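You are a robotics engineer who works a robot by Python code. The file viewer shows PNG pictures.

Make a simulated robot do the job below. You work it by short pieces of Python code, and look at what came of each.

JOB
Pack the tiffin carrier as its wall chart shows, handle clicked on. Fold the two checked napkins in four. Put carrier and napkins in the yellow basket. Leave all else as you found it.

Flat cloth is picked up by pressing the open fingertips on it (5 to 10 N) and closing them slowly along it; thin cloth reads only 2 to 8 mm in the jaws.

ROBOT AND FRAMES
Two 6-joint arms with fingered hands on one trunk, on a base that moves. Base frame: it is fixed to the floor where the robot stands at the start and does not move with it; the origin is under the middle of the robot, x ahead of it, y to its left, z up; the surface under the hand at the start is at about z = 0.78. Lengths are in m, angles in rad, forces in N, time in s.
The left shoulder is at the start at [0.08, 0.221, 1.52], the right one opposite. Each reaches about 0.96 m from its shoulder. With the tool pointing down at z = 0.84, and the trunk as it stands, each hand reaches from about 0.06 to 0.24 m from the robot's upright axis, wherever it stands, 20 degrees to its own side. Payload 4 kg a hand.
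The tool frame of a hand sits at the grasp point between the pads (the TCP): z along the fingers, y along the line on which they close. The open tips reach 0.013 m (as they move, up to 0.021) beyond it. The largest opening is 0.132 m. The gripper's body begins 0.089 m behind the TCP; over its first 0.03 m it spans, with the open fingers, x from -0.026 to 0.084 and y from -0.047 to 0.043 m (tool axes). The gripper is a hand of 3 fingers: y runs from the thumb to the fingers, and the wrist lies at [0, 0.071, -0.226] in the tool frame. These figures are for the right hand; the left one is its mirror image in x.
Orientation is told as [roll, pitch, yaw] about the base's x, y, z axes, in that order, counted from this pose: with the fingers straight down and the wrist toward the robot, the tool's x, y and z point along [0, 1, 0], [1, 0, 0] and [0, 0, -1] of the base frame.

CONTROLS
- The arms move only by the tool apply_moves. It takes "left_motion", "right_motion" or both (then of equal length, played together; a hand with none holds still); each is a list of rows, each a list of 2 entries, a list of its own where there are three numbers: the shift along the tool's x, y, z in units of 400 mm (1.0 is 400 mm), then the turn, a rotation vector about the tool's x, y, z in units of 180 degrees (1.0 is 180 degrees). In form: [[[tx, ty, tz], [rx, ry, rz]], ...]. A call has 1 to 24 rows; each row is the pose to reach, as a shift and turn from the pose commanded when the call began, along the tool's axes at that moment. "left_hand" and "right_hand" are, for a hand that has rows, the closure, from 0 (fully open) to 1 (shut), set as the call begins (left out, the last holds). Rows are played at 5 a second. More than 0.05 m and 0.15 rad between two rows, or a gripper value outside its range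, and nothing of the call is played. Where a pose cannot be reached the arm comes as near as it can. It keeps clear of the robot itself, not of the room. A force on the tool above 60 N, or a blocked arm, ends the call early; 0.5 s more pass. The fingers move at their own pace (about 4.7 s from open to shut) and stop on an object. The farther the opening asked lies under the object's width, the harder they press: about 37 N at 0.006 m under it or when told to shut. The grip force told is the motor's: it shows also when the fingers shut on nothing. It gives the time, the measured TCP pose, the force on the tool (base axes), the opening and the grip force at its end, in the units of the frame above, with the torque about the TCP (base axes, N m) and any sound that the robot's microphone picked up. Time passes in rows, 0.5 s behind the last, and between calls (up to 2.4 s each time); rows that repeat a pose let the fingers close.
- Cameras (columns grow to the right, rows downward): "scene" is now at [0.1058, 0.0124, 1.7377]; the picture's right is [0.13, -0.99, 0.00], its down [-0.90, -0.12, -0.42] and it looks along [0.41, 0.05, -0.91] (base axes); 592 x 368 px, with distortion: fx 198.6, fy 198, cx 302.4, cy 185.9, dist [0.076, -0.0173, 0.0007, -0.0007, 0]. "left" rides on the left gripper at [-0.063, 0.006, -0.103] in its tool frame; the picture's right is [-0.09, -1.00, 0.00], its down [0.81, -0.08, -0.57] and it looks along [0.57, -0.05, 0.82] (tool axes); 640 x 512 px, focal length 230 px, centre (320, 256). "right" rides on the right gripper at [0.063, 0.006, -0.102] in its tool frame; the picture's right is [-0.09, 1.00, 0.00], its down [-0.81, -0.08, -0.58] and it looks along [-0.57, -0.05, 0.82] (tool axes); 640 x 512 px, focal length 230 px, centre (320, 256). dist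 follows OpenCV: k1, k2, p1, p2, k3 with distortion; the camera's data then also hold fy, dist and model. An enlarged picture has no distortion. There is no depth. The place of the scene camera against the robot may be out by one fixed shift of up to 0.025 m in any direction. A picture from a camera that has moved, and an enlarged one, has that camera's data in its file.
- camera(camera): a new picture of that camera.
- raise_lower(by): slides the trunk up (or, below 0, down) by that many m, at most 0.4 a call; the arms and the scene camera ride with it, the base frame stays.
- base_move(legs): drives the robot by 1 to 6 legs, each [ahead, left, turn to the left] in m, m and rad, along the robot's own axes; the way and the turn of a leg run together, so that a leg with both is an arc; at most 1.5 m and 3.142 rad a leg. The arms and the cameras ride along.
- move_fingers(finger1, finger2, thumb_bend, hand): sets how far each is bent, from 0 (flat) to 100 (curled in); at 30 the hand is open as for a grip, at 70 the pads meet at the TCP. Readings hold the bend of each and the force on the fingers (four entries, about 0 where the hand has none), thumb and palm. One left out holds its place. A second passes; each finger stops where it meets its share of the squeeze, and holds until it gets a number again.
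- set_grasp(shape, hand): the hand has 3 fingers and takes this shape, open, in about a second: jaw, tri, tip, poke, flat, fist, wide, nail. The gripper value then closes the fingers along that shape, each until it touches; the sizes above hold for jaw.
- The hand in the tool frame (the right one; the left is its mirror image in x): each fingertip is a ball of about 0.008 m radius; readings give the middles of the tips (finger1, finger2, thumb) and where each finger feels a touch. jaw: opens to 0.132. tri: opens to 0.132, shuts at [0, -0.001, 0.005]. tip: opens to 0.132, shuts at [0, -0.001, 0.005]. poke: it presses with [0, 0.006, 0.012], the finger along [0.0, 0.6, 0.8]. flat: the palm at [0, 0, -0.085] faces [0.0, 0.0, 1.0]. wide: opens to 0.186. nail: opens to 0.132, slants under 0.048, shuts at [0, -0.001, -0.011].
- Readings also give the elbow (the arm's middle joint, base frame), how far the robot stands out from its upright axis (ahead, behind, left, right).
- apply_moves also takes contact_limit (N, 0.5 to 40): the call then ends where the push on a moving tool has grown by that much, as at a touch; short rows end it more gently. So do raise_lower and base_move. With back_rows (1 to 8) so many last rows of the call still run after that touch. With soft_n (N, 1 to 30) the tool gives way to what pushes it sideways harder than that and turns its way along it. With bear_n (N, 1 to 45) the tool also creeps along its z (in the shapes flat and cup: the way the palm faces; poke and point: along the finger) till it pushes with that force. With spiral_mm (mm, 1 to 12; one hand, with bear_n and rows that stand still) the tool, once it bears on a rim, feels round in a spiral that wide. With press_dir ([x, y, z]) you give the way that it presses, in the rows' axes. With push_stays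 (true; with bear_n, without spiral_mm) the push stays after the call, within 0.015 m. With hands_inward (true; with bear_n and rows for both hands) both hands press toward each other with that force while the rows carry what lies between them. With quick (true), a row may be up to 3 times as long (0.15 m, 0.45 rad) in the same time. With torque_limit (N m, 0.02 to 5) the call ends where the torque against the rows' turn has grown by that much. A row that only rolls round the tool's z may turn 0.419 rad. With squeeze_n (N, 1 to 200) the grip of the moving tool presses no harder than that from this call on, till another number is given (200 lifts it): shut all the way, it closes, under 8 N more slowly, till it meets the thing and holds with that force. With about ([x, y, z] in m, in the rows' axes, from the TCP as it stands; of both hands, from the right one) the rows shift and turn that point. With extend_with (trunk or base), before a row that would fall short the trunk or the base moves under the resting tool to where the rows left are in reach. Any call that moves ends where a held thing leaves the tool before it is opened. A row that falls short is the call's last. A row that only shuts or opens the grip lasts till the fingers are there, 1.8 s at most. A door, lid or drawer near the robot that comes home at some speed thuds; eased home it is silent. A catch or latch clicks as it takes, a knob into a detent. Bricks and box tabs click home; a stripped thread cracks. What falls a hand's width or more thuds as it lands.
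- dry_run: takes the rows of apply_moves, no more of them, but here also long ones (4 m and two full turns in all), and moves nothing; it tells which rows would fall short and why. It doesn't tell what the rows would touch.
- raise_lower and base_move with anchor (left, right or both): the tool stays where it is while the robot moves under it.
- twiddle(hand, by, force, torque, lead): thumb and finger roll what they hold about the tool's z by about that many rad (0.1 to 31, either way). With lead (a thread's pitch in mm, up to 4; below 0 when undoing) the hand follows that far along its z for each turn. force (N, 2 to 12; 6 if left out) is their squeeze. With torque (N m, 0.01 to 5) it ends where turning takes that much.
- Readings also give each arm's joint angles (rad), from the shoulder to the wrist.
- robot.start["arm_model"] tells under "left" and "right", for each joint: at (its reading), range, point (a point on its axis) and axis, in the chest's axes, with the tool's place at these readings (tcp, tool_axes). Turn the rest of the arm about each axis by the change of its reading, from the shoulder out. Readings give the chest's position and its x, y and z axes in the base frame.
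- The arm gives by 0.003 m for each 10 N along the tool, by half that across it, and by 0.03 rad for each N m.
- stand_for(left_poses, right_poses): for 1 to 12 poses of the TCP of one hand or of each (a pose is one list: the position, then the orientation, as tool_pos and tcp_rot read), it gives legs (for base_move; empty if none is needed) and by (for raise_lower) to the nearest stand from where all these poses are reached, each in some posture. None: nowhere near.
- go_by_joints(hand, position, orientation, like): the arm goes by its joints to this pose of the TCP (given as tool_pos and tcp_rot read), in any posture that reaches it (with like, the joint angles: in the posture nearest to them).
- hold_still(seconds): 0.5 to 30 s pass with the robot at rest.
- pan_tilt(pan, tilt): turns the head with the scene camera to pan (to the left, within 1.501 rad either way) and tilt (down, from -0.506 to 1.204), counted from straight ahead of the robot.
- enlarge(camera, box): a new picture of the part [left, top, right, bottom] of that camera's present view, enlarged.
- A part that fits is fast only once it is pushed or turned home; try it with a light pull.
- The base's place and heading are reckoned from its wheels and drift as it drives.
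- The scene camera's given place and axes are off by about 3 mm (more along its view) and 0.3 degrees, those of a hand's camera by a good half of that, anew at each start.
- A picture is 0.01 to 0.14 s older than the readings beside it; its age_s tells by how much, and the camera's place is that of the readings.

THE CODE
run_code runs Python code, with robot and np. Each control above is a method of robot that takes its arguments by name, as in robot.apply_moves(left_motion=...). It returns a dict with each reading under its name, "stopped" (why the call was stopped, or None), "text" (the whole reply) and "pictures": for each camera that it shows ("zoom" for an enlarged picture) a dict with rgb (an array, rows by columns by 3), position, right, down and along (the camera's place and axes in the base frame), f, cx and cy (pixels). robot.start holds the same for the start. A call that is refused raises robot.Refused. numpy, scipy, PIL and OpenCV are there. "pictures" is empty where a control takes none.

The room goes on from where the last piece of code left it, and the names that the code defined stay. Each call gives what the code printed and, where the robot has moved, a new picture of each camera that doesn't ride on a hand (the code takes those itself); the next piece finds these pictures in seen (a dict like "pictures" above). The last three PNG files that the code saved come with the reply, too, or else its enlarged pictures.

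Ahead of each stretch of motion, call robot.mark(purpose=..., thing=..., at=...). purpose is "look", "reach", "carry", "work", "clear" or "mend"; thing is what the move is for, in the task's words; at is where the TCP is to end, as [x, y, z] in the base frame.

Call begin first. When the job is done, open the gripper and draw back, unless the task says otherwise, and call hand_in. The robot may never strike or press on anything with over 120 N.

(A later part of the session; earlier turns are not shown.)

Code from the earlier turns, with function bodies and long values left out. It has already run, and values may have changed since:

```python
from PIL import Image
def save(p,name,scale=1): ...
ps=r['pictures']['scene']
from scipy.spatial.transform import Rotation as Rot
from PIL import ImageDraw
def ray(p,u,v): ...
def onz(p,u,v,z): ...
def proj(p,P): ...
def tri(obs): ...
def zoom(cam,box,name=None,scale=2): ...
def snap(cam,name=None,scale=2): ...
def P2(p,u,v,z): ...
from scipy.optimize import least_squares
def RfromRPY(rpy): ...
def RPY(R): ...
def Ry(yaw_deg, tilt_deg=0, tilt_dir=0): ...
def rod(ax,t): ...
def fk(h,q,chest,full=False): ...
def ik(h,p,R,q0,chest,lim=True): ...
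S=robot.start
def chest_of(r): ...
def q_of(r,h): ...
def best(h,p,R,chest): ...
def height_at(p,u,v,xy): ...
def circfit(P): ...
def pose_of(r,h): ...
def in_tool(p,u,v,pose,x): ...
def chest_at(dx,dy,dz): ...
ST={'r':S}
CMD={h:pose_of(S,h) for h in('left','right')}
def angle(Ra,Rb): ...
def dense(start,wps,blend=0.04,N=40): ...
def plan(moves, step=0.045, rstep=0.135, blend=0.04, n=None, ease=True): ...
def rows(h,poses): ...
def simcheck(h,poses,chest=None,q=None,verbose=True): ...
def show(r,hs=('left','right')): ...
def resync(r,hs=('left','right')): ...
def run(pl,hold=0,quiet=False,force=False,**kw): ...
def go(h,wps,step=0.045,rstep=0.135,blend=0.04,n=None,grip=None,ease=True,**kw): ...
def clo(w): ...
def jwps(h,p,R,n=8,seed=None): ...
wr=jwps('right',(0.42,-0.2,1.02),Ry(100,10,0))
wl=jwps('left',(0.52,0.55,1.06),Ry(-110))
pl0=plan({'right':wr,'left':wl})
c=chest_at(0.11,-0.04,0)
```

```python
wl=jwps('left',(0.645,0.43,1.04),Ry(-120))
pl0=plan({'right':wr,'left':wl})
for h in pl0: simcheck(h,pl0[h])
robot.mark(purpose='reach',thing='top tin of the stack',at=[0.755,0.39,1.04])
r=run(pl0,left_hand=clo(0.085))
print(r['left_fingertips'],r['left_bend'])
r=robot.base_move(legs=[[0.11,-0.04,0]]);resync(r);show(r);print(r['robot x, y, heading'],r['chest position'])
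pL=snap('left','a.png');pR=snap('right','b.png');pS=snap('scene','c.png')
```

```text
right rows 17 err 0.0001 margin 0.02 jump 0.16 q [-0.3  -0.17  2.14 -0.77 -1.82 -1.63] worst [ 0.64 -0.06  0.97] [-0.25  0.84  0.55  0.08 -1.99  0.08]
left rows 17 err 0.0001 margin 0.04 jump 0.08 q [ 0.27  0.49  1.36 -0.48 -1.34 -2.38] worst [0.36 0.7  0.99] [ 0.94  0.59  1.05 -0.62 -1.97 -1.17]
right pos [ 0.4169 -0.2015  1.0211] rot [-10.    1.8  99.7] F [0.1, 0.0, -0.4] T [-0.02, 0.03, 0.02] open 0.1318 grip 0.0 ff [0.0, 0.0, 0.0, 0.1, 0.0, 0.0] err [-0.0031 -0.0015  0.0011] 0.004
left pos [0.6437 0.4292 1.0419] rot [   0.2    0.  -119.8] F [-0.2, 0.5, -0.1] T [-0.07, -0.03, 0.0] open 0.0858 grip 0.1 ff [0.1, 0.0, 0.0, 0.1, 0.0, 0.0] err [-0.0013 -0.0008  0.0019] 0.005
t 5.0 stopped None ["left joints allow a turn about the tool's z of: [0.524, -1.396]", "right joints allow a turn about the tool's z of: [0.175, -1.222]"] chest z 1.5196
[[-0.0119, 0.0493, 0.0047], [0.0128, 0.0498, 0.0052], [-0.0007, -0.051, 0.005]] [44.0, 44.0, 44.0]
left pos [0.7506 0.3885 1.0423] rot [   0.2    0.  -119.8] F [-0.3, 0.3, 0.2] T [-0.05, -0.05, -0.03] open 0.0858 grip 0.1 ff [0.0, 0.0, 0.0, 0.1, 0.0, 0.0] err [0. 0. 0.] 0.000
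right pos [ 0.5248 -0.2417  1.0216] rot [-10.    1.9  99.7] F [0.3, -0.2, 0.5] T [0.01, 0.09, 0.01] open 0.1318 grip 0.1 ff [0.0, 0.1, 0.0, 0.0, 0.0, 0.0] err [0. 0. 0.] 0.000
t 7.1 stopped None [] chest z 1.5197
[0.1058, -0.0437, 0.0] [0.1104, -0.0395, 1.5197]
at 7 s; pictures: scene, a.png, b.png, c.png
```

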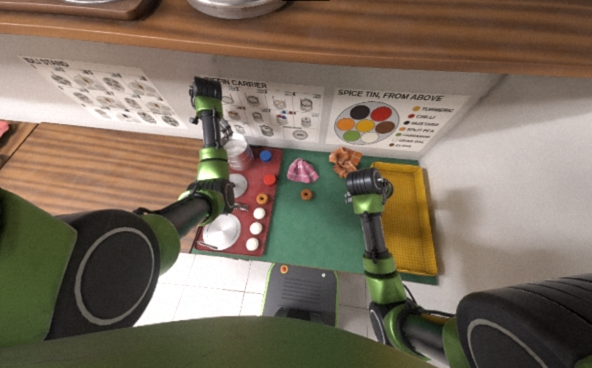

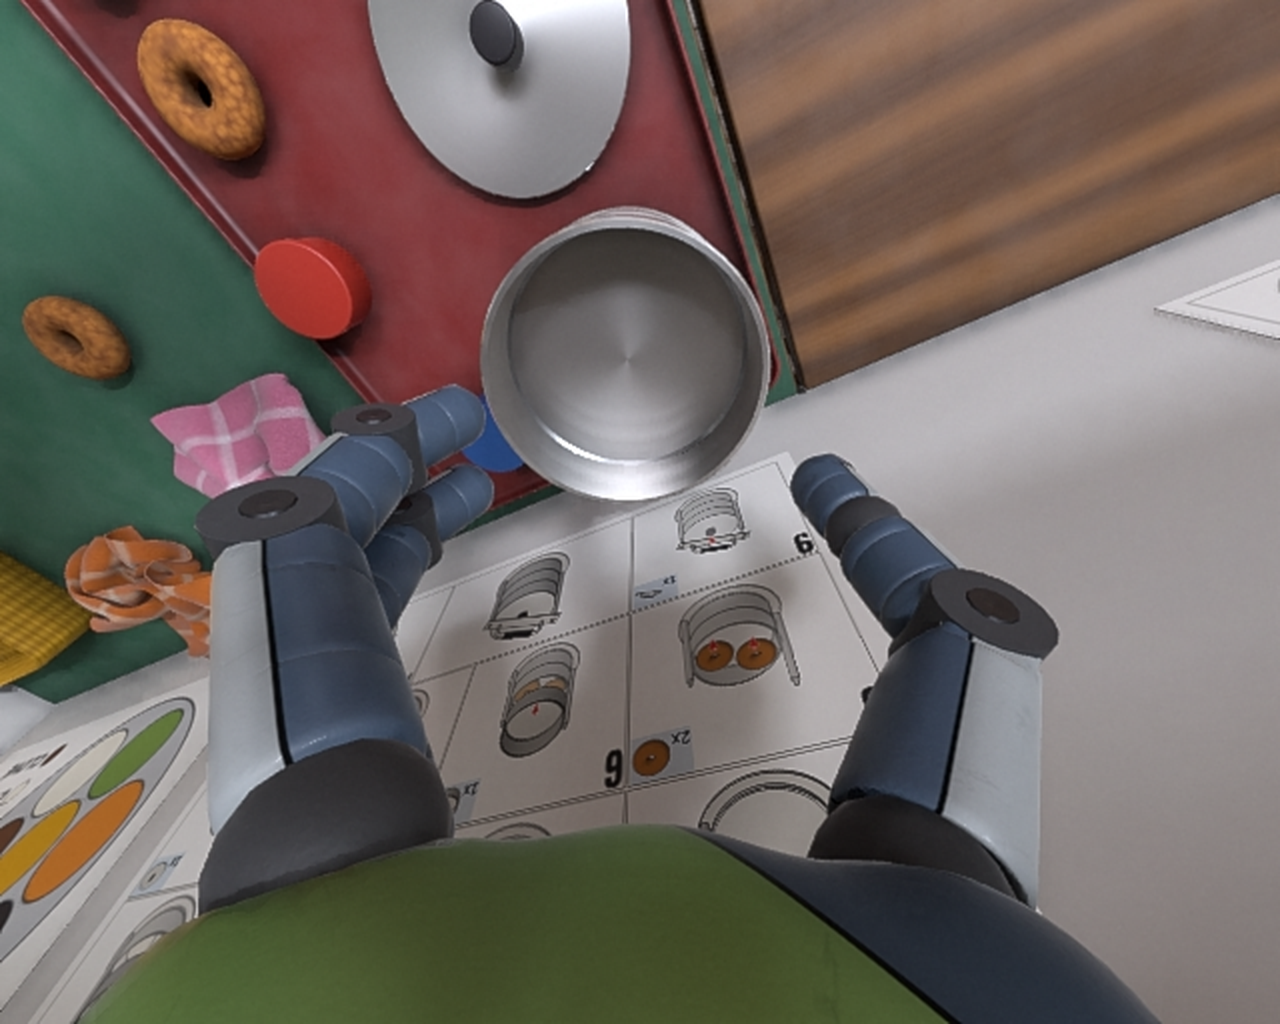

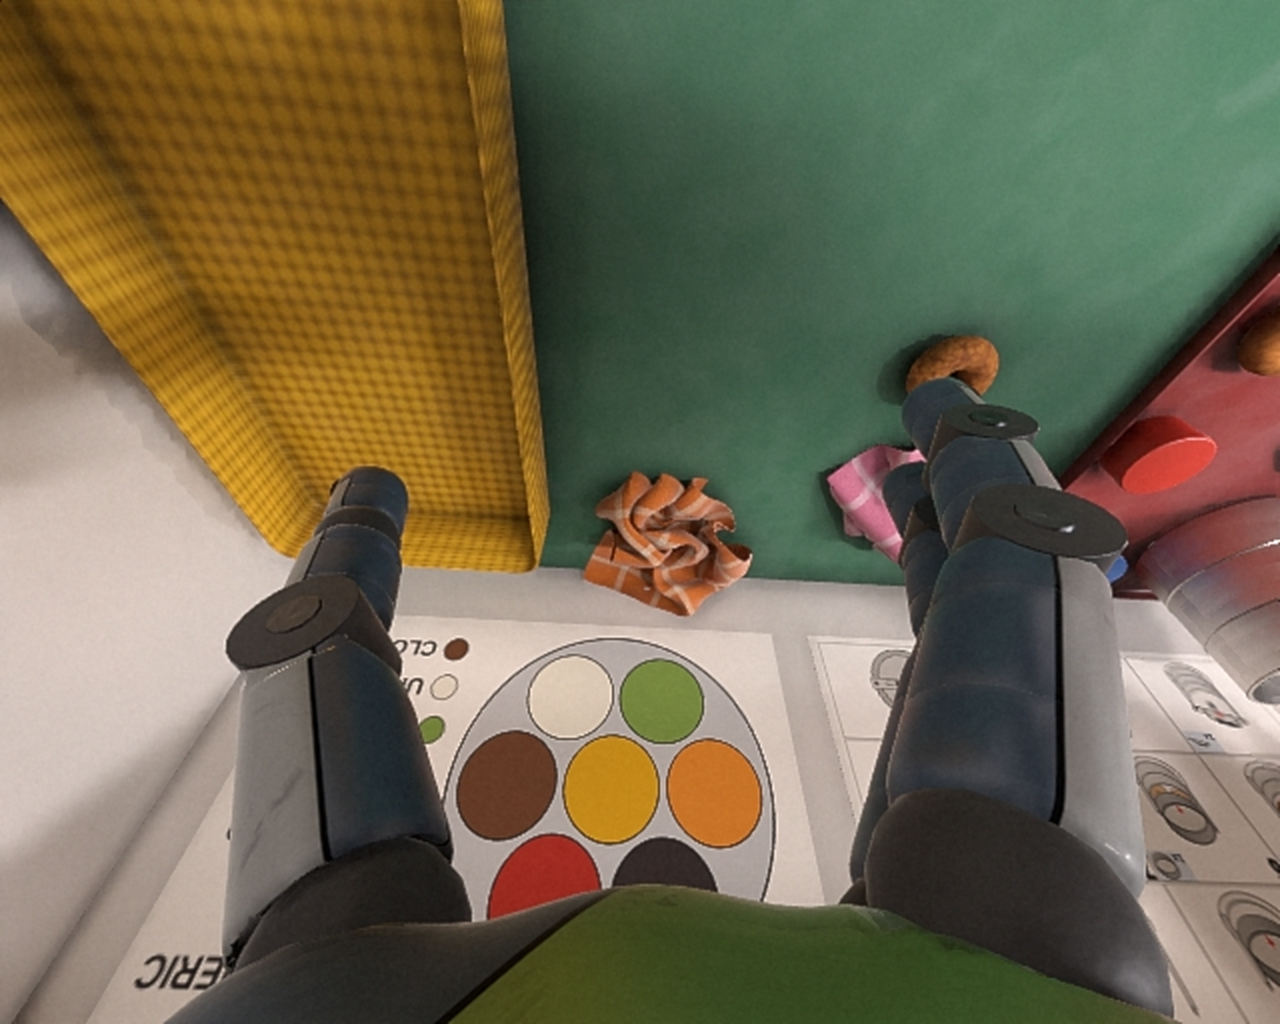

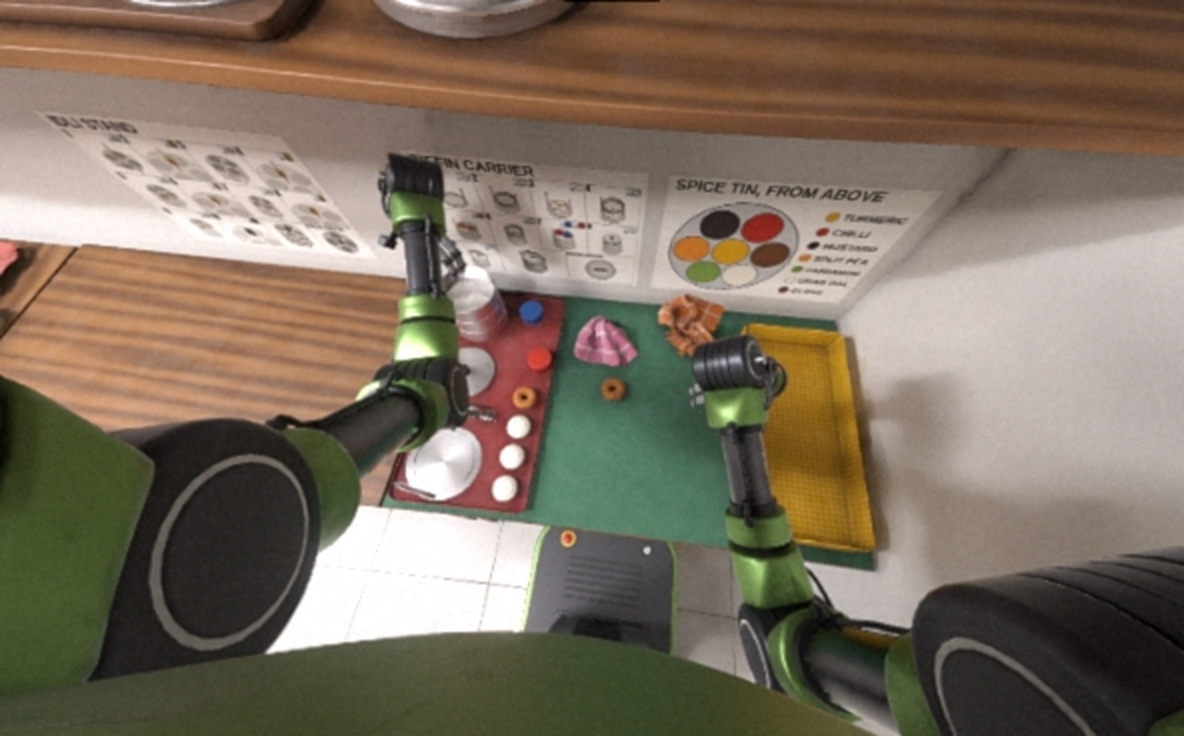

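```python
o1,d1=ray(ps,300,27);o2,d2=ray(pS,300,61)
t=np.linalg.solve(np.array([[d1[0],-d2[0]],[d1[2],-d2[2]]]),[o2[0]-o1[0],o2[2]-o1[2]]);print('shelf lower front edge',o1+t[0]*d1)
def overlay(p,name,circles=(),pts=(),lines=(),scale=2,crop=None):
    im=Image.fromarray(p['rgb']);im=im.resize((im.width*scale,im.height*scale),Image.LANCZOS);d=ImageDraw.Draw(im)
    f=lambda P:(proj(p,P)+0.5)*scale-0.5
    for c in circles:
        a=np.linspace(0,2*np.pi,72);uv=f(np.c_[c[0]+c[3]*np.cos(a),c[1]+c[3]*np.sin(a),np.full(72,c[2])])
        for u,v in uv: d.ellipse([u-1,v-1,u+1,v+1],fill=(0,255,255))
    for P in pts:
        u,v=f(P)[0];d.line([u-6,v,u+6,v],fill=(255,255,0));d.line([u,v-6,u,v+6],fill=(255,255,0))
    for L in lines: d.line([tuple(x) for x in f(np.array(L))],fill=(0,255,255))
    if crop: im=im.crop(crop)
    im.save(name)
rimL=[(481,355),(497,290),(550,235),(620,216),(700,240),(752,295),(770,360),(752,430),(700,484),(630,501),(560,488),(505,440)]
for z in (0.92,0.924,0.928): print(z,circfit([P2(pL,u,v,z) for u,v in rimL]))
print('floor c',P2(pL,628,360,0.884),'vada',P2(pL,200,88,.797),'vada2',P2(pL,72,338,.792),'red',P2(pL,304,288,0.815),'knob',P2(pL,492,31,0.81))
poseL=pose_of(ST['r'],'left')
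for n,u,v,x in [('th j1',992,605,-.012),('th j2',862,520,-.010),('th tip',825,480,0.0),('f j1',267,505,-.024),('f j2',372,416,-.022),('f tip',458,412,-.012)]:
    print(n,in_tool(pL,u/2,v/2,poseL,x))
zL=zoom('left',[230,90,400,260],'a.png')
zs=zoom('scene',[275,140,375,200],'b.png')
```

```text
shelf lower front edge [0.6017 0.0825 1.4764]
0.92 (array([0.7627, 0.374 ]), np.float64(0.07105792531804096), np.float64(0.0014591240632808727))
0.924 (array([0.7615, 0.3747]), np.float64(0.06979185983353459), np.float64(0.0014331263071444972))
0.928 (array([0.7602, 0.3754]), np.float64(0.06852579434902602), np.float64(0.0014071285510064563))
floor c [0.7616 0.3752 0.884 ] vada [0.5491 0.2082 0.797 ] vada2 [ 0.6015 -0.0071  0.792 ] red [0.6506 0.1921 0.815 ] knob [0.6015 0.372  0.81  ]
th j1 [-0.012  -0.058  -0.0481]
th j2 [-0.01   -0.0466 -0.0226]
th tip [ 0.     -0.0532  0.0114]
f j1 [-0.024   0.0528 -0.0513]
f j2 [-0.022   0.0551 -0.0177]
f tip [-0.012   0.0485  0.0094]
at 7 s; pictures: a.png, b.png
```

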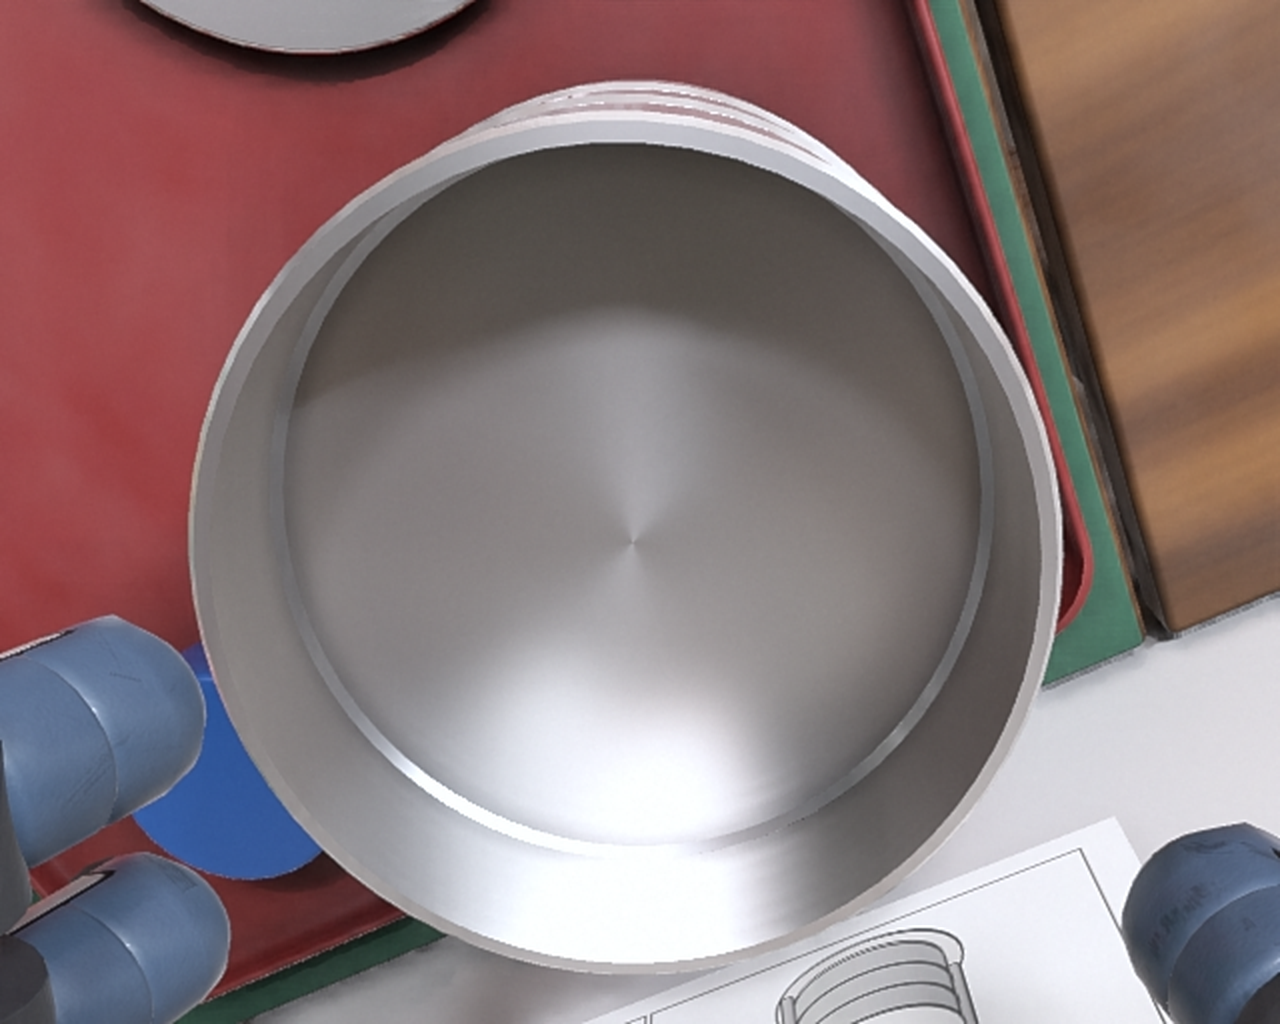

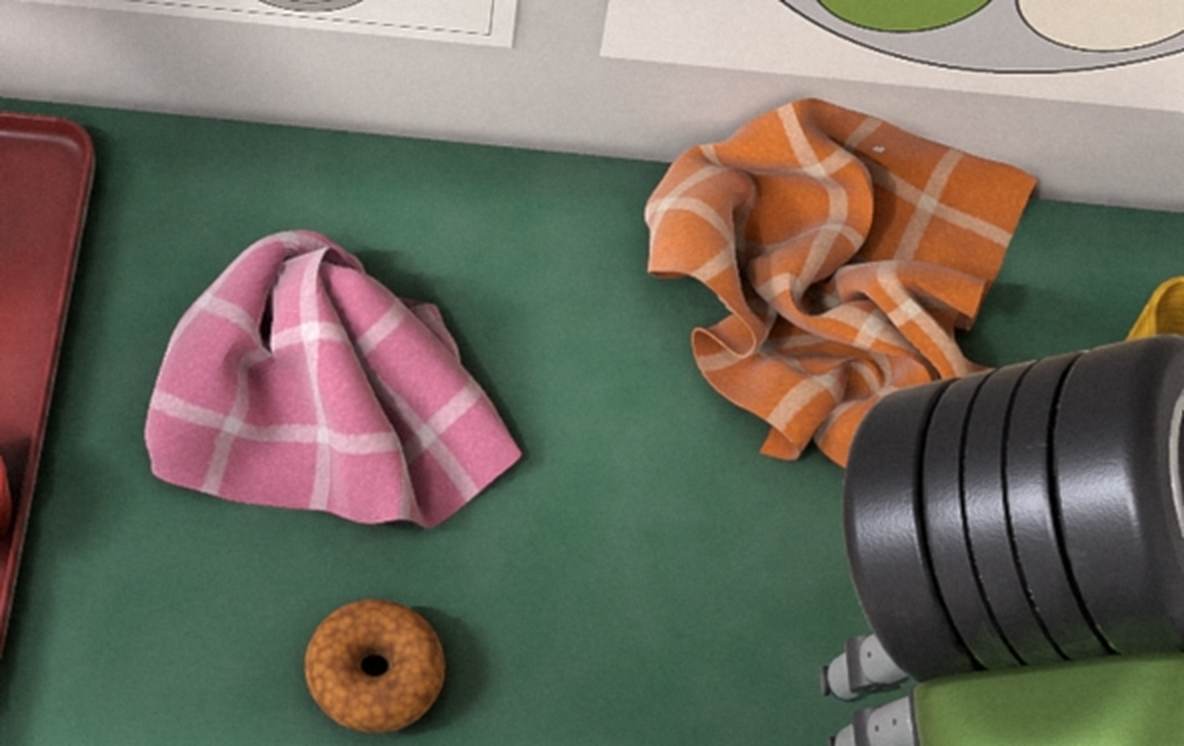

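```python
zs2=zoom('scene',[215,135,320,215],'a.png')
zL2=zoom('left',[0,0,330,264],'b.png')
zs3=zoom('scene',[190,195,285,265],'c.png')
```

```text
at 7 s; pictures: a.png, b.png, c.png
```

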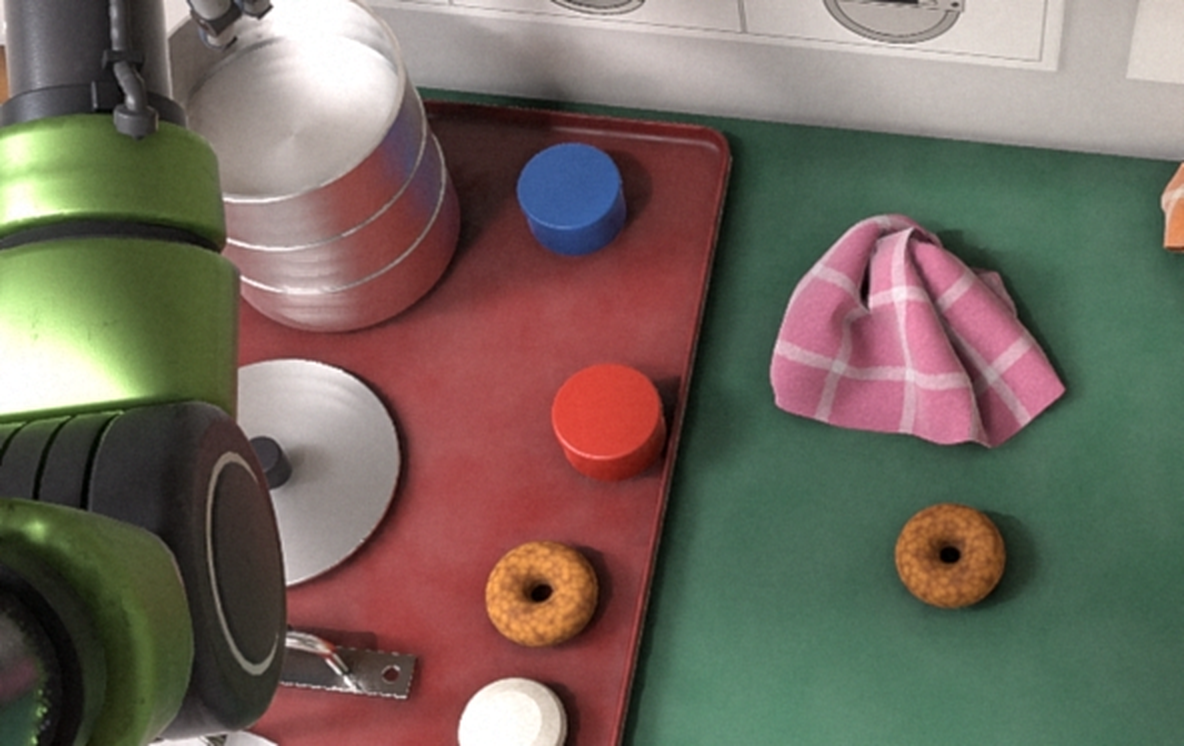

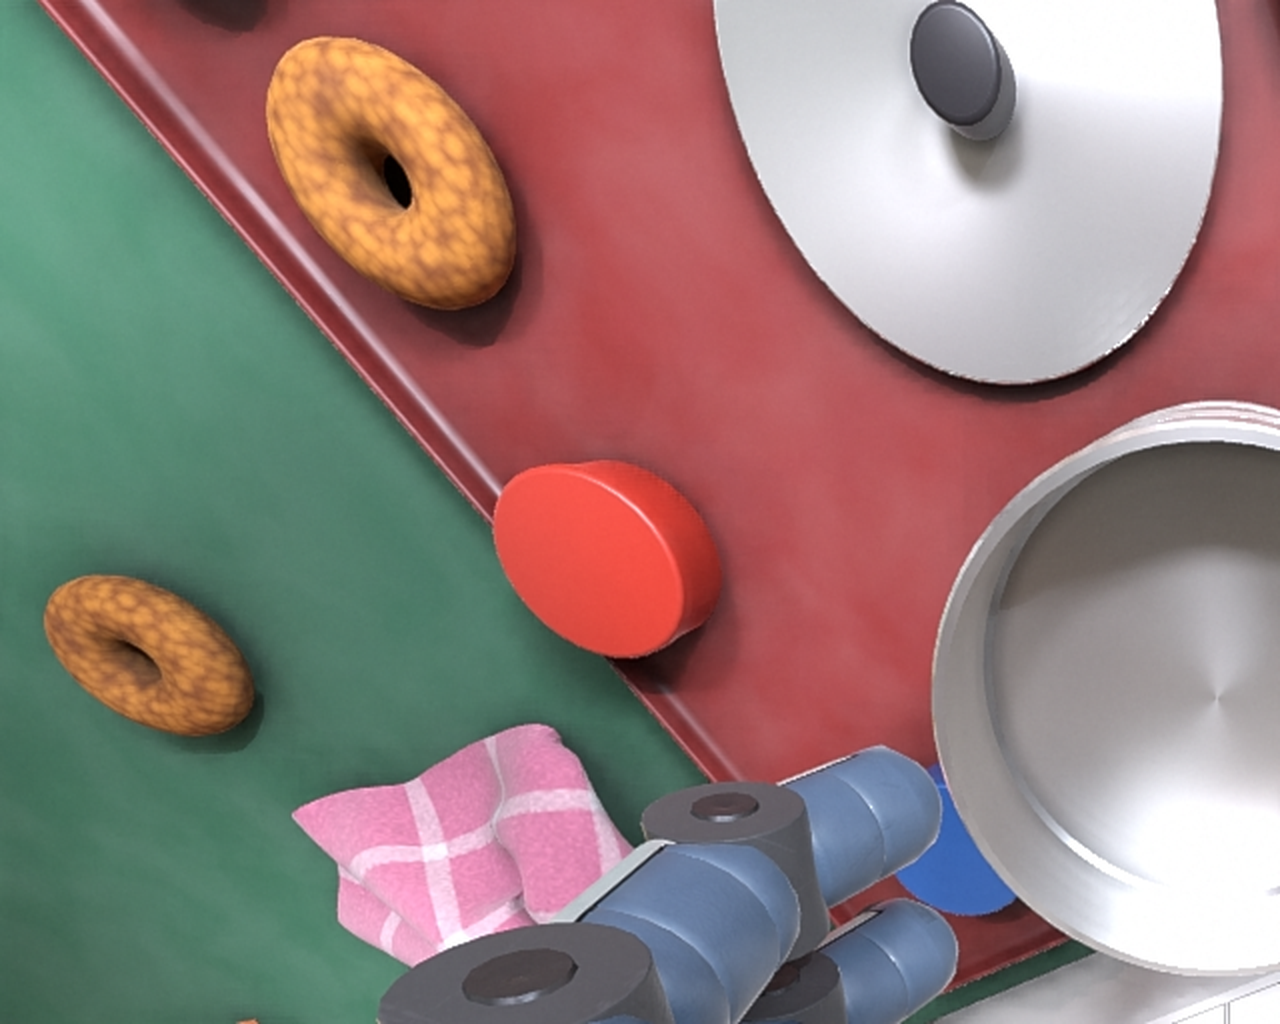

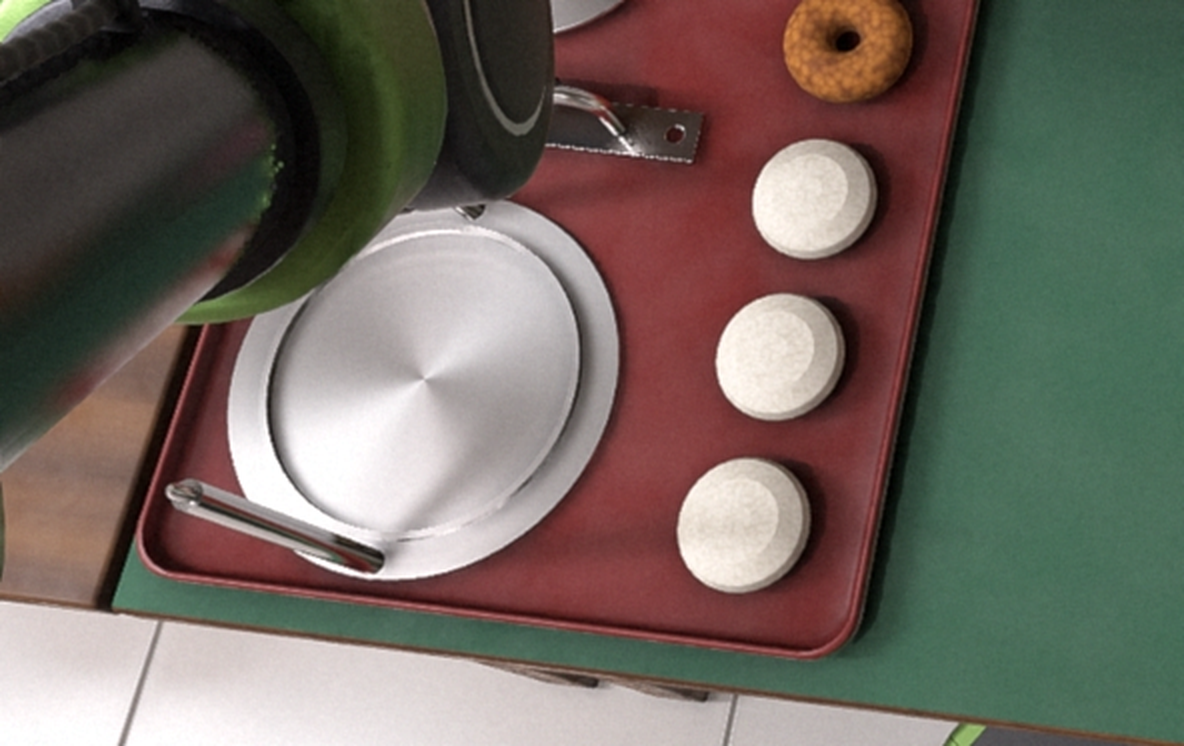

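```python
def h2(u,v): return (u/2-.25,v/2-.25)
feats={'tin':[(zs2,296,134,1),(zL,633,542,0)],
 'vada1':[(zs2,541,593,1),(zL2,398,181,0)],
 'vada2':[(zs2,949,554,1),(zL2,143,659,0)],
 'red':[(zs2,607,412,1),(zL2,585,563,0)],
 'pinkc':[(zs2,1066,390,1),(zL2,293,815,0)],
 'pinkx':[(zs2,909,379,1),(zL2,434,852,0)],
 'orc':[(zs,1037,179,1),(pR,584,577,0)],
 'oc2':[(zs,805,98,1),(pR,687,616,0)],
 }
def shifted(p,o):
    q=dict(p);q['position']=np.array(p['position'])+o;return q
def resid(o,pr_=False):
    out=[]
    for n,ob in feats.items():
        obs=[((shifted(p,o) if s else p),*h2(u,v)) for p,u,v,s in ob]
        X,e=tri(obs)
        (o1,d1),(o2,d2)=[ray(*x) for x in obs[:2]];nn=np.cross(d1,d2);nn/=np.linalg.norm(nn)
        out.append((o2-o1)@nn)
        if n=='vada2': out.append(0.3*(X[2]-0.791))
        if pr_: print(n,X,e)
    return np.r_[out,0.03*o]
resid(np.zeros(3),True)
sol=least_squares(resid,np.zeros(3));print(sol.x,resid(sol.x,True))
```

```text
tin [0.7556 0.3787 0.9009] [0.0018, 0.0018]
vada1 [0.5494 0.2137 0.7993] [0.0048, 0.0048]
vada2 [ 0.6017 -0.0007  0.7956] [0.0029, 0.0029]
red [0.6499 0.1963 0.8221] [0.0027, 0.0027]
pinkc [ 0.6872 -0.0437  0.7887] [0.0239, 0.0239]
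pinkx [0.7029 0.0353 0.8022] [0.0026, 0.0026]
orc [ 0.9014 -0.2856  0.7747] [0.0008, 0.0008]
oc2 [ 0.8953 -0.1638  0.8256] [0.0016, 0.0016]
tin [0.7792 0.3652 0.8105] [0.0024, 0.0024]
vada1 [0.5404 0.1863 0.7628] [0.0032, 0.0032]
vada2 [ 0.594  -0.0274  0.7718] [0.005, 0.005]
red [0.6454 0.1663 0.7792] [0.0016, 0.0016]
pinkc [ 0.6804 -0.0697  0.7625] [0.0174, 0.0174]
pinkx [0.6986 0.0064 0.7716] [0.009, 0.009]
orc [ 0.8185 -0.2773  0.8351] [0.0008, 0.0008]
oc2 [ 0.822  -0.1744  0.8699] [0.0019, 0.0019]
[ 0.0084 -0.0243 -0.0679] [-0.0048  0.0065 -0.0101 -0.0058 -0.0033  0.0347 -0.018   0.0015  0.0038
  0.0003 -0.0007 -0.002 ]
at 7 s; pictures: none, as the robot has not moved
```

```python
feats['pinkc']=[(zs2,988,446,1),(zL2,293,815,0)]
del feats['orc'],feats['oc2']
sol=least_squares(resid,np.zeros(3));print(sol.x,resid(sol.x,True))
OFF=sol.x
for n,u,v,z in [('basec',424,381,.789),('postB',378,562,.789),('idli1',814,199,.795),('idli2',780,357,.795),('idli3',743,525,.795),('holeR',675,134,.788)]:
    print(n,P2(zs3,u,v,z),P2(shifted(zs3,OFF),u,v,z))
rz=[(189,540),(240,340),(400,180),(630,108),(850,173),(1000,330),(1062,540),(1010,765),(850,925),(640,975),(430,927),(260,775)]
for z in (0.92,0.924,0.928): print(z,circfit([P2(zL,u,v,z) for u,v in rz]))
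```

```text
tin [0.7627 0.3746 0.8832] [0.0009, 0.0009]
vada1 [0.5501 0.207  0.7932] [0.0005, 0.0005]
vada2 [ 0.6024 -0.0078  0.7913] [0.0005, 0.0005]
red [0.6513 0.1888 0.8142] [0.0003, 0.0003]
pinkc [ 0.6694 -0.0209  0.7897] [0.0009, 0.0009]
pinkx [0.7044 0.0275 0.7961] [0.0012, 0.0012]
[ 0.0061 -0.0079 -0.0119] [ 0.0018 -0.0009 -0.001   0.0001  0.0007  0.0018 -0.0024  0.0002 -0.0002
 -0.0004]
basec [0.3663 0.371  0.789 ] [0.3704 0.358  0.789 ]
postB [0.2886 0.3675 0.789 ] [0.2937 0.3546 0.789 ]
idli1 [0.4694 0.2163 0.795 ] [0.4722 0.2053 0.795 ]
idli2 [0.3963 0.2152 0.795 ] [0.4001 0.2042 0.795 ]
idli3 [0.3235 0.2145 0.795 ] [0.3281 0.2035 0.795 ]
holeR [0.4936 0.2895 0.788 ] [0.4961 0.2775 0.788 ]
0.92 (array([0.7639, 0.3744]), np.float64(0.07148664327557361), np.float64(0.0007940781440593375))
0.924 (array([0.7626, 0.3751]), np.float64(0.0702129391637617), np.float64(0.0007799297584213521))
0.928 (array([0.7614, 0.3758]), np.float64(0.06893923505194406), np.float64(0.0007657813727775659))
at 7 s; pictures: none, as the robot has not moved
```

```python
def zoomS(box,name=None,scale=2):
    return shifted(zoom('scene',box,name,scale),OFF)
robot.mark(purpose='reach',thing='first tin',at=[0.7628,0.375,0.911])
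r=go('left',[((0.7628,0.375,0.96),Ry(-120)),((0.7628,0.375,0.911),None)],step=0.03)
r=go('left',[(CMD['left'][0],None)],n=4,grip=clo(0.110))
print(r['left_fingertips'],r['left_bend'],[ (k,r[k]) for k in r if 'touch' in k])
p=snap('left','a.png')
```

```text
left pos [0.7642 0.3743 0.9112] rot [   0.3    0.1 -119.9] F [-0.4, 0.1, 4.1] T [0.0, 0.01, -0.01] open 0.0837 grip 0.0 ff [1.2, 1.9, 0.0, 0.1, 3.6, 0.0] err [ 0.0014 -0.0007  0.0002] 0.006
t 8.9 stopped None ["left joints allow a turn about the tool's z of: [0.524, -0.873]"] chest z 1.5197
left pos [0.7637 0.3747 0.9094] rot [   0.2    0.  -119.8] F [0.1, -0.1, -0.6] T [0.02, 0.04, 0.02] open 0.104 grip 0.1 ff [12.0, 11.3, 0.1, 0.1, 23.3, 0.0] err [ 0.0009 -0.0003 -0.0016] 0.005
t 11.1 stopped None ["left joints allow a turn about the tool's z of: [0.524, -0.873]"] chest z 1.5196
[[-0.0114, 0.0529, 0.0075], [0.0118, 0.0527, 0.0082], [-0.0004, -0.0521, 0.0069]] [42.0, 42.0, 39.0] [('left_touch', [[-0.0116, 0.067, -0.0142], [0.0136, 0.0668, -0.0144], [-0.0005, -0.0644, -0.0182]])]
at 11 s; pictures: scene, a.png
```

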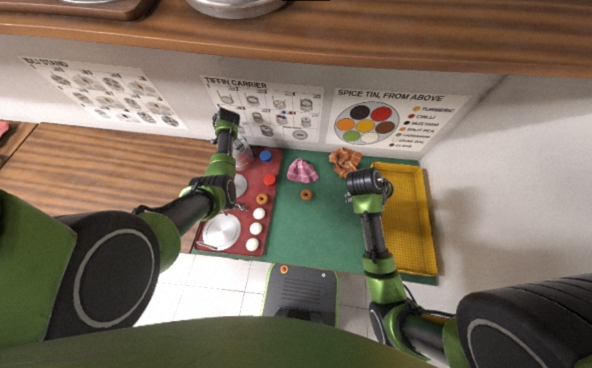

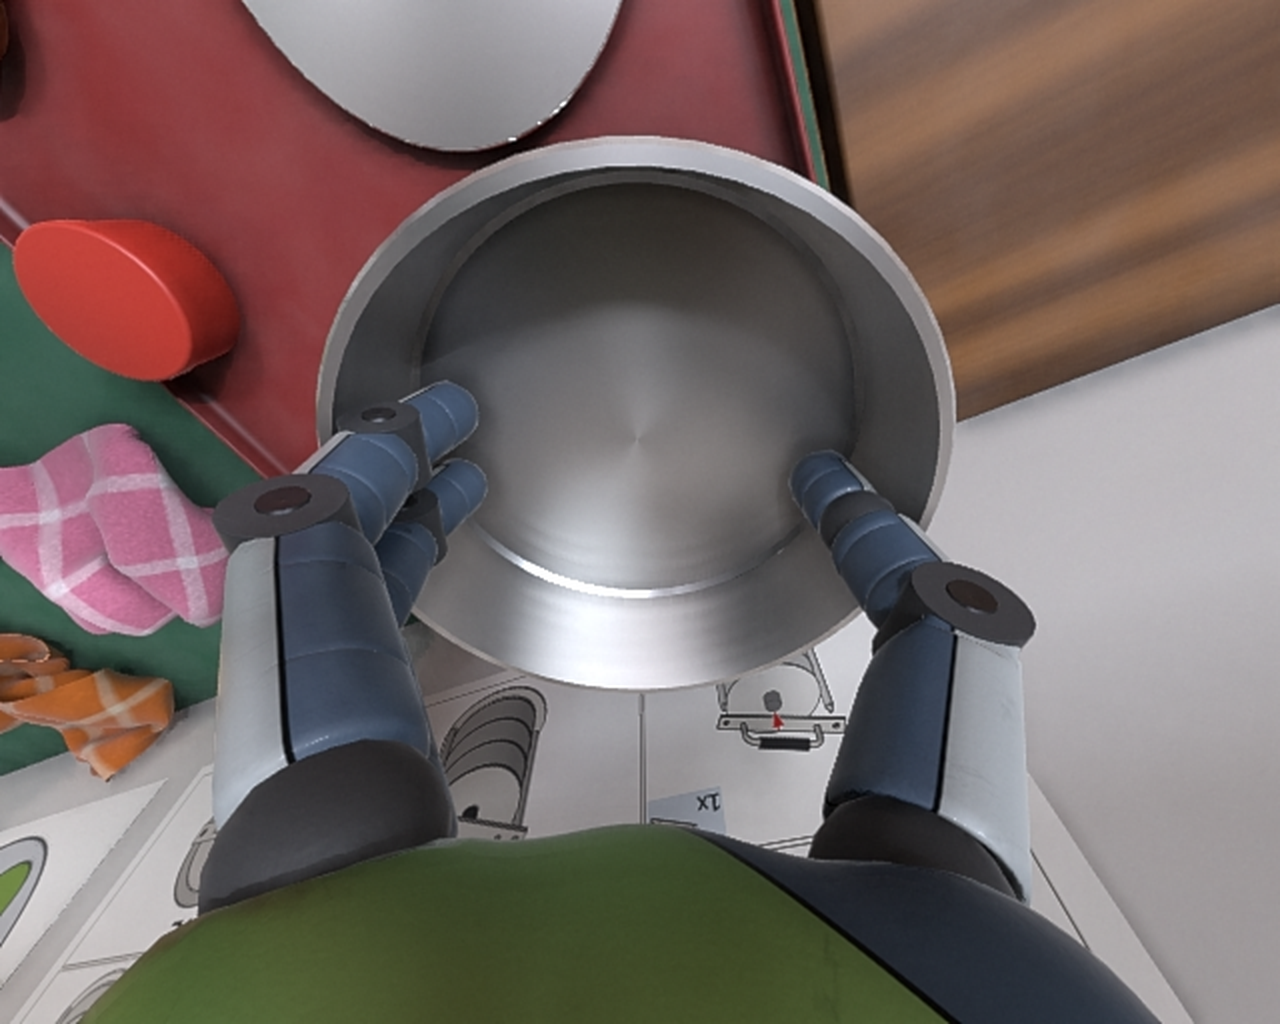

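```python
robot.mark(purpose='carry',thing='first tin',at=[0.370,0.358,0.815])
r=go('left',[((0.7628,0.375,0.935),None)],step=0.01)
print(r['left_fingertips'],r.get('left_touch'))
p=snap('left','a.png'); z=zoomS([215,125,285,180],'b.png')
```

```text
left pos [0.7644 0.3747 0.9339] rot [   0.2    0.  -119.8] F [-0.4, 0.5, -0.9] T [-0.07, -0.05, -0.04] open 0.1074 grip 0.1 ff [29.7, 28.7, 0.1, 0.0, 58.2, 0.0] err [ 0.0016 -0.0003 -0.0011] 0.005
t 12.7 stopped None ["left joints allow a turn about the tool's z of: [0.524, -1.047]"] chest z 1.5196
[[-0.0116, 0.0573, 0.0073], [0.0119, 0.0564, 0.0069], [0.0003, -0.0499, 0.0085]] [[-0.012, 0.0687, -0.0153], [0.0136, 0.0682, -0.0148], [-0.0007, -0.0621, -0.0182]]
at 13 s; pictures: scene, a.png, b.png
```

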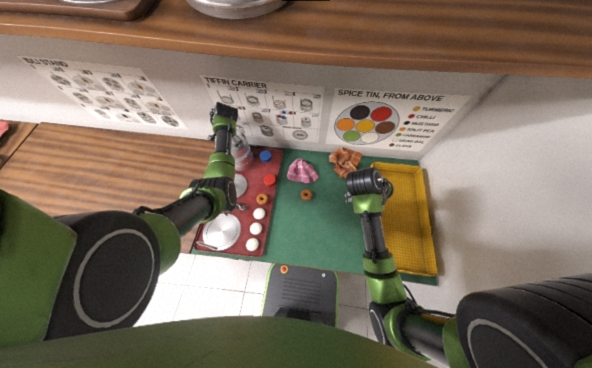

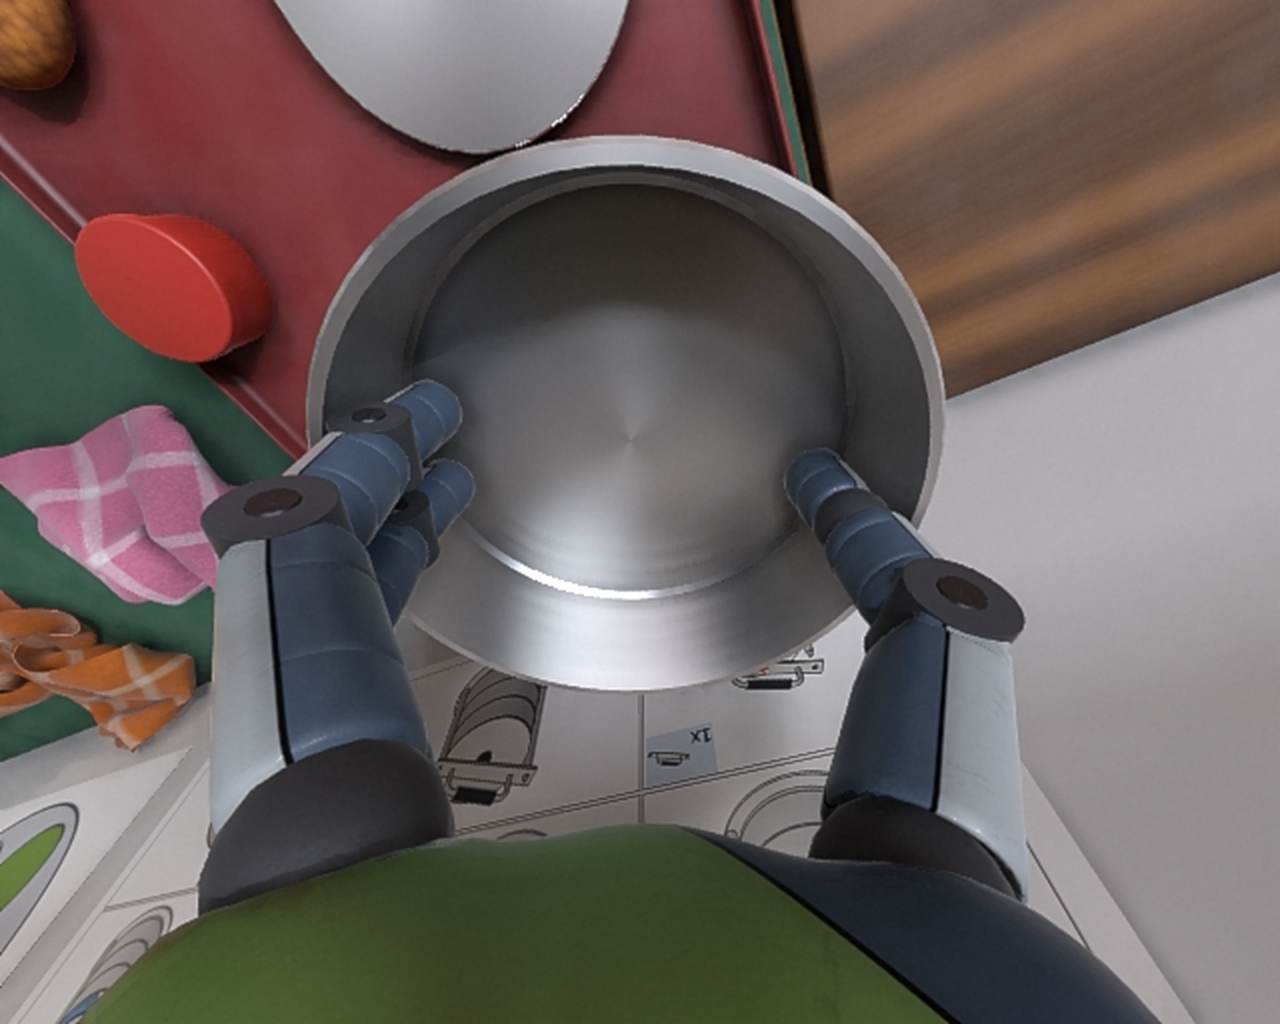

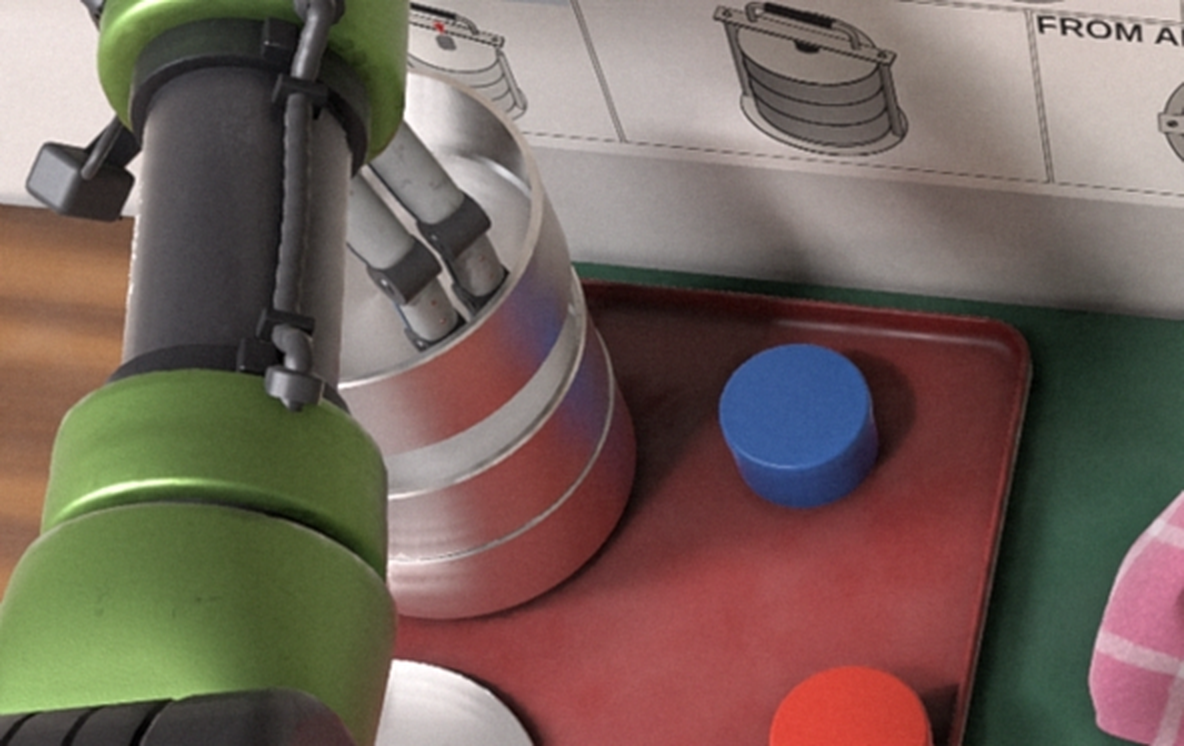

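```python
r=go('left',[((0.7628,0.375,0.94),None)],n=4,grip=clo(0.104))
print(r['left_fingertips'],r.get('left_touch'))
p=snap('left','a.png')
```

```text
left pos [0.7635 0.3748 0.9384] rot [   0.2    0.  -119.8] F [-0.5, -0.9, -0.1] T [0.06, -0.02, -0.02] open 0.104 grip 0.0 ff [0.6, 0.8, 0.0, 0.0, 2.1, 0.1] err [ 0.0007 -0.0002 -0.0016] 0.005
t 13.7 stopped stopped in row 4 (left hand): the held thing left the tool; the commanded pose is now the measured one ["left joints allow a turn about the tool's z of: [0.524, -1.047]", 'stopped in row 4 (left hand): the held thing left the tool; the commanded pose is now the measured one'] chest z 1.5196
[[-0.0112, 0.0575, 0.0058], [0.0119, 0.0583, 0.0055], [0.0008, -0.0582, 0.0048]] [[-0.0126, 0.0662, 0.0043], [0.0152, 0.0658, 0.0074], [0.0051, -0.0652, 0.0116]]
at 14 s; pictures: scene, a.png
```

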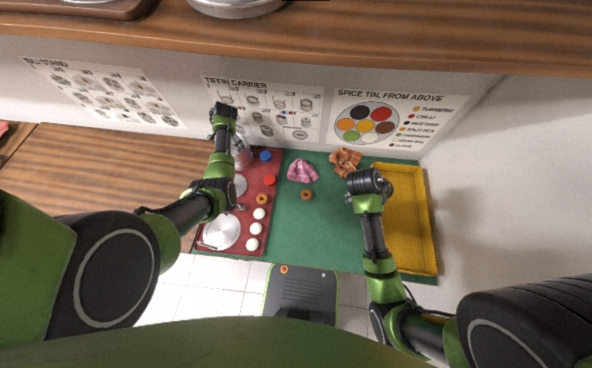

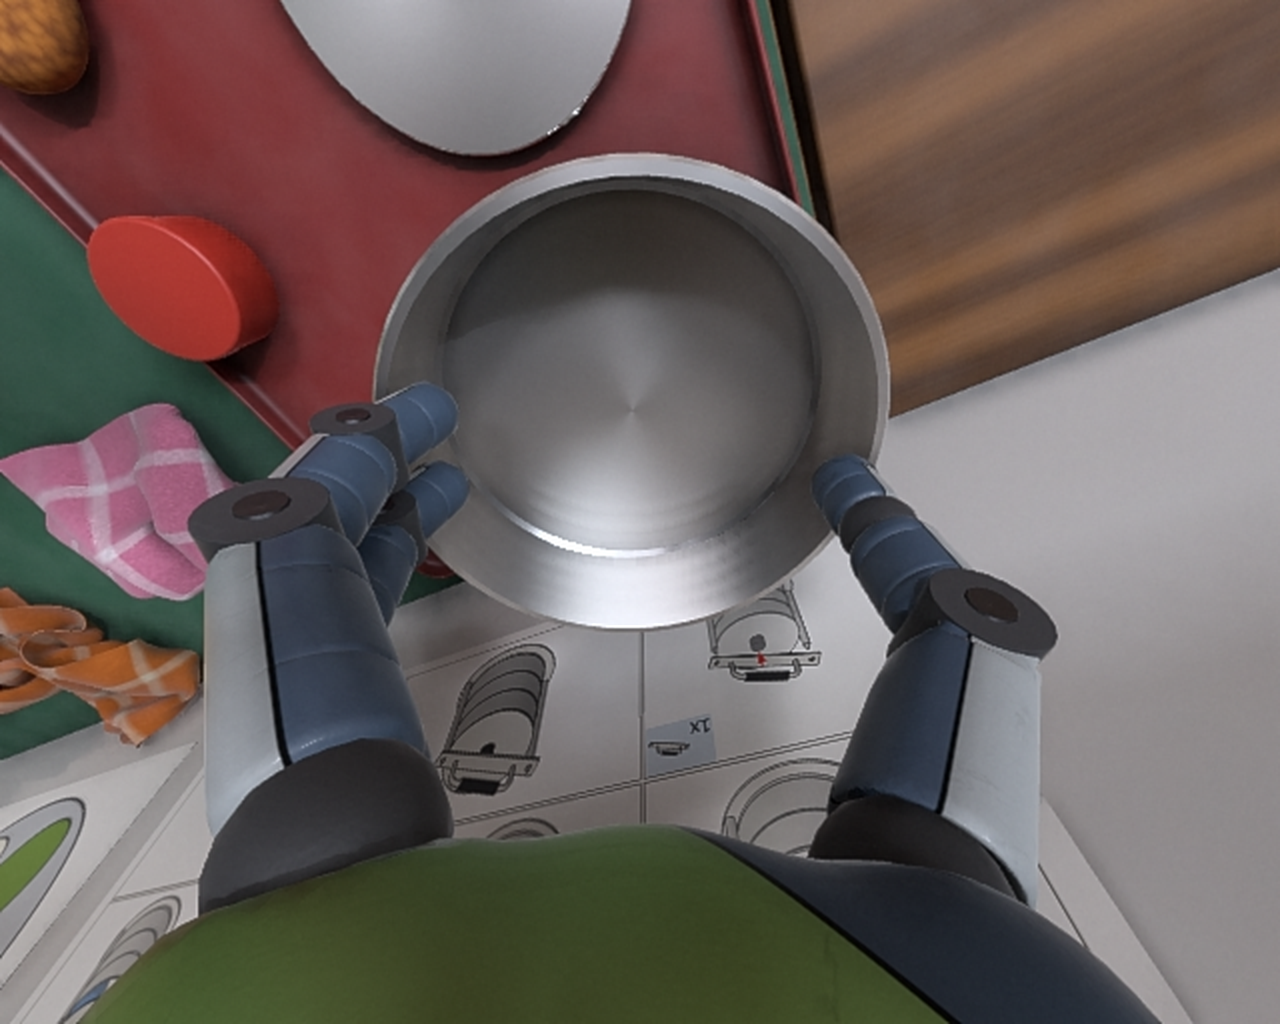

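```python
def fitring(p,uv,r,c0,tilt=True):
    uv=np.array([h2(*x) for x in uv])
    def f(x):
        n=np.array([x[3],x[4],1.0]) if tilt else np.array([0,0,1.]);n/=np.linalg.norm(n);out=[]
        for u,v in uv:
            o,d=ray(p,u,v);X=o+d*((x[:3]-o)@n)/(d@n);out.append(np.linalg.norm(X-x[:3])-r)
        return np.r_[out,1e-3*x[3:]]
    s=least_squares(f,np.r_[c0,0,0]);return s.x,np.abs(s.fun).max()
rr=[(373,385),(400,280),(500,182),(640,152),(780,190),(865,280),(890,390),(850,520),(760,600),(630,630),(520,610),(445,560)]
print(fitring(p,rr,0.0705,[0.763,0.375,0.923],False),P2(p,631,411,0.8832))
z=zoomS([215,125,285,180],'b.png')
```

```text
(array([0.7627, 0.3717, 0.9261, 0.    , 0.    ]), np.float64(0.001234767904856049)) [0.7639 0.3703 0.8832]
at 14 s; pictures: b.png
```

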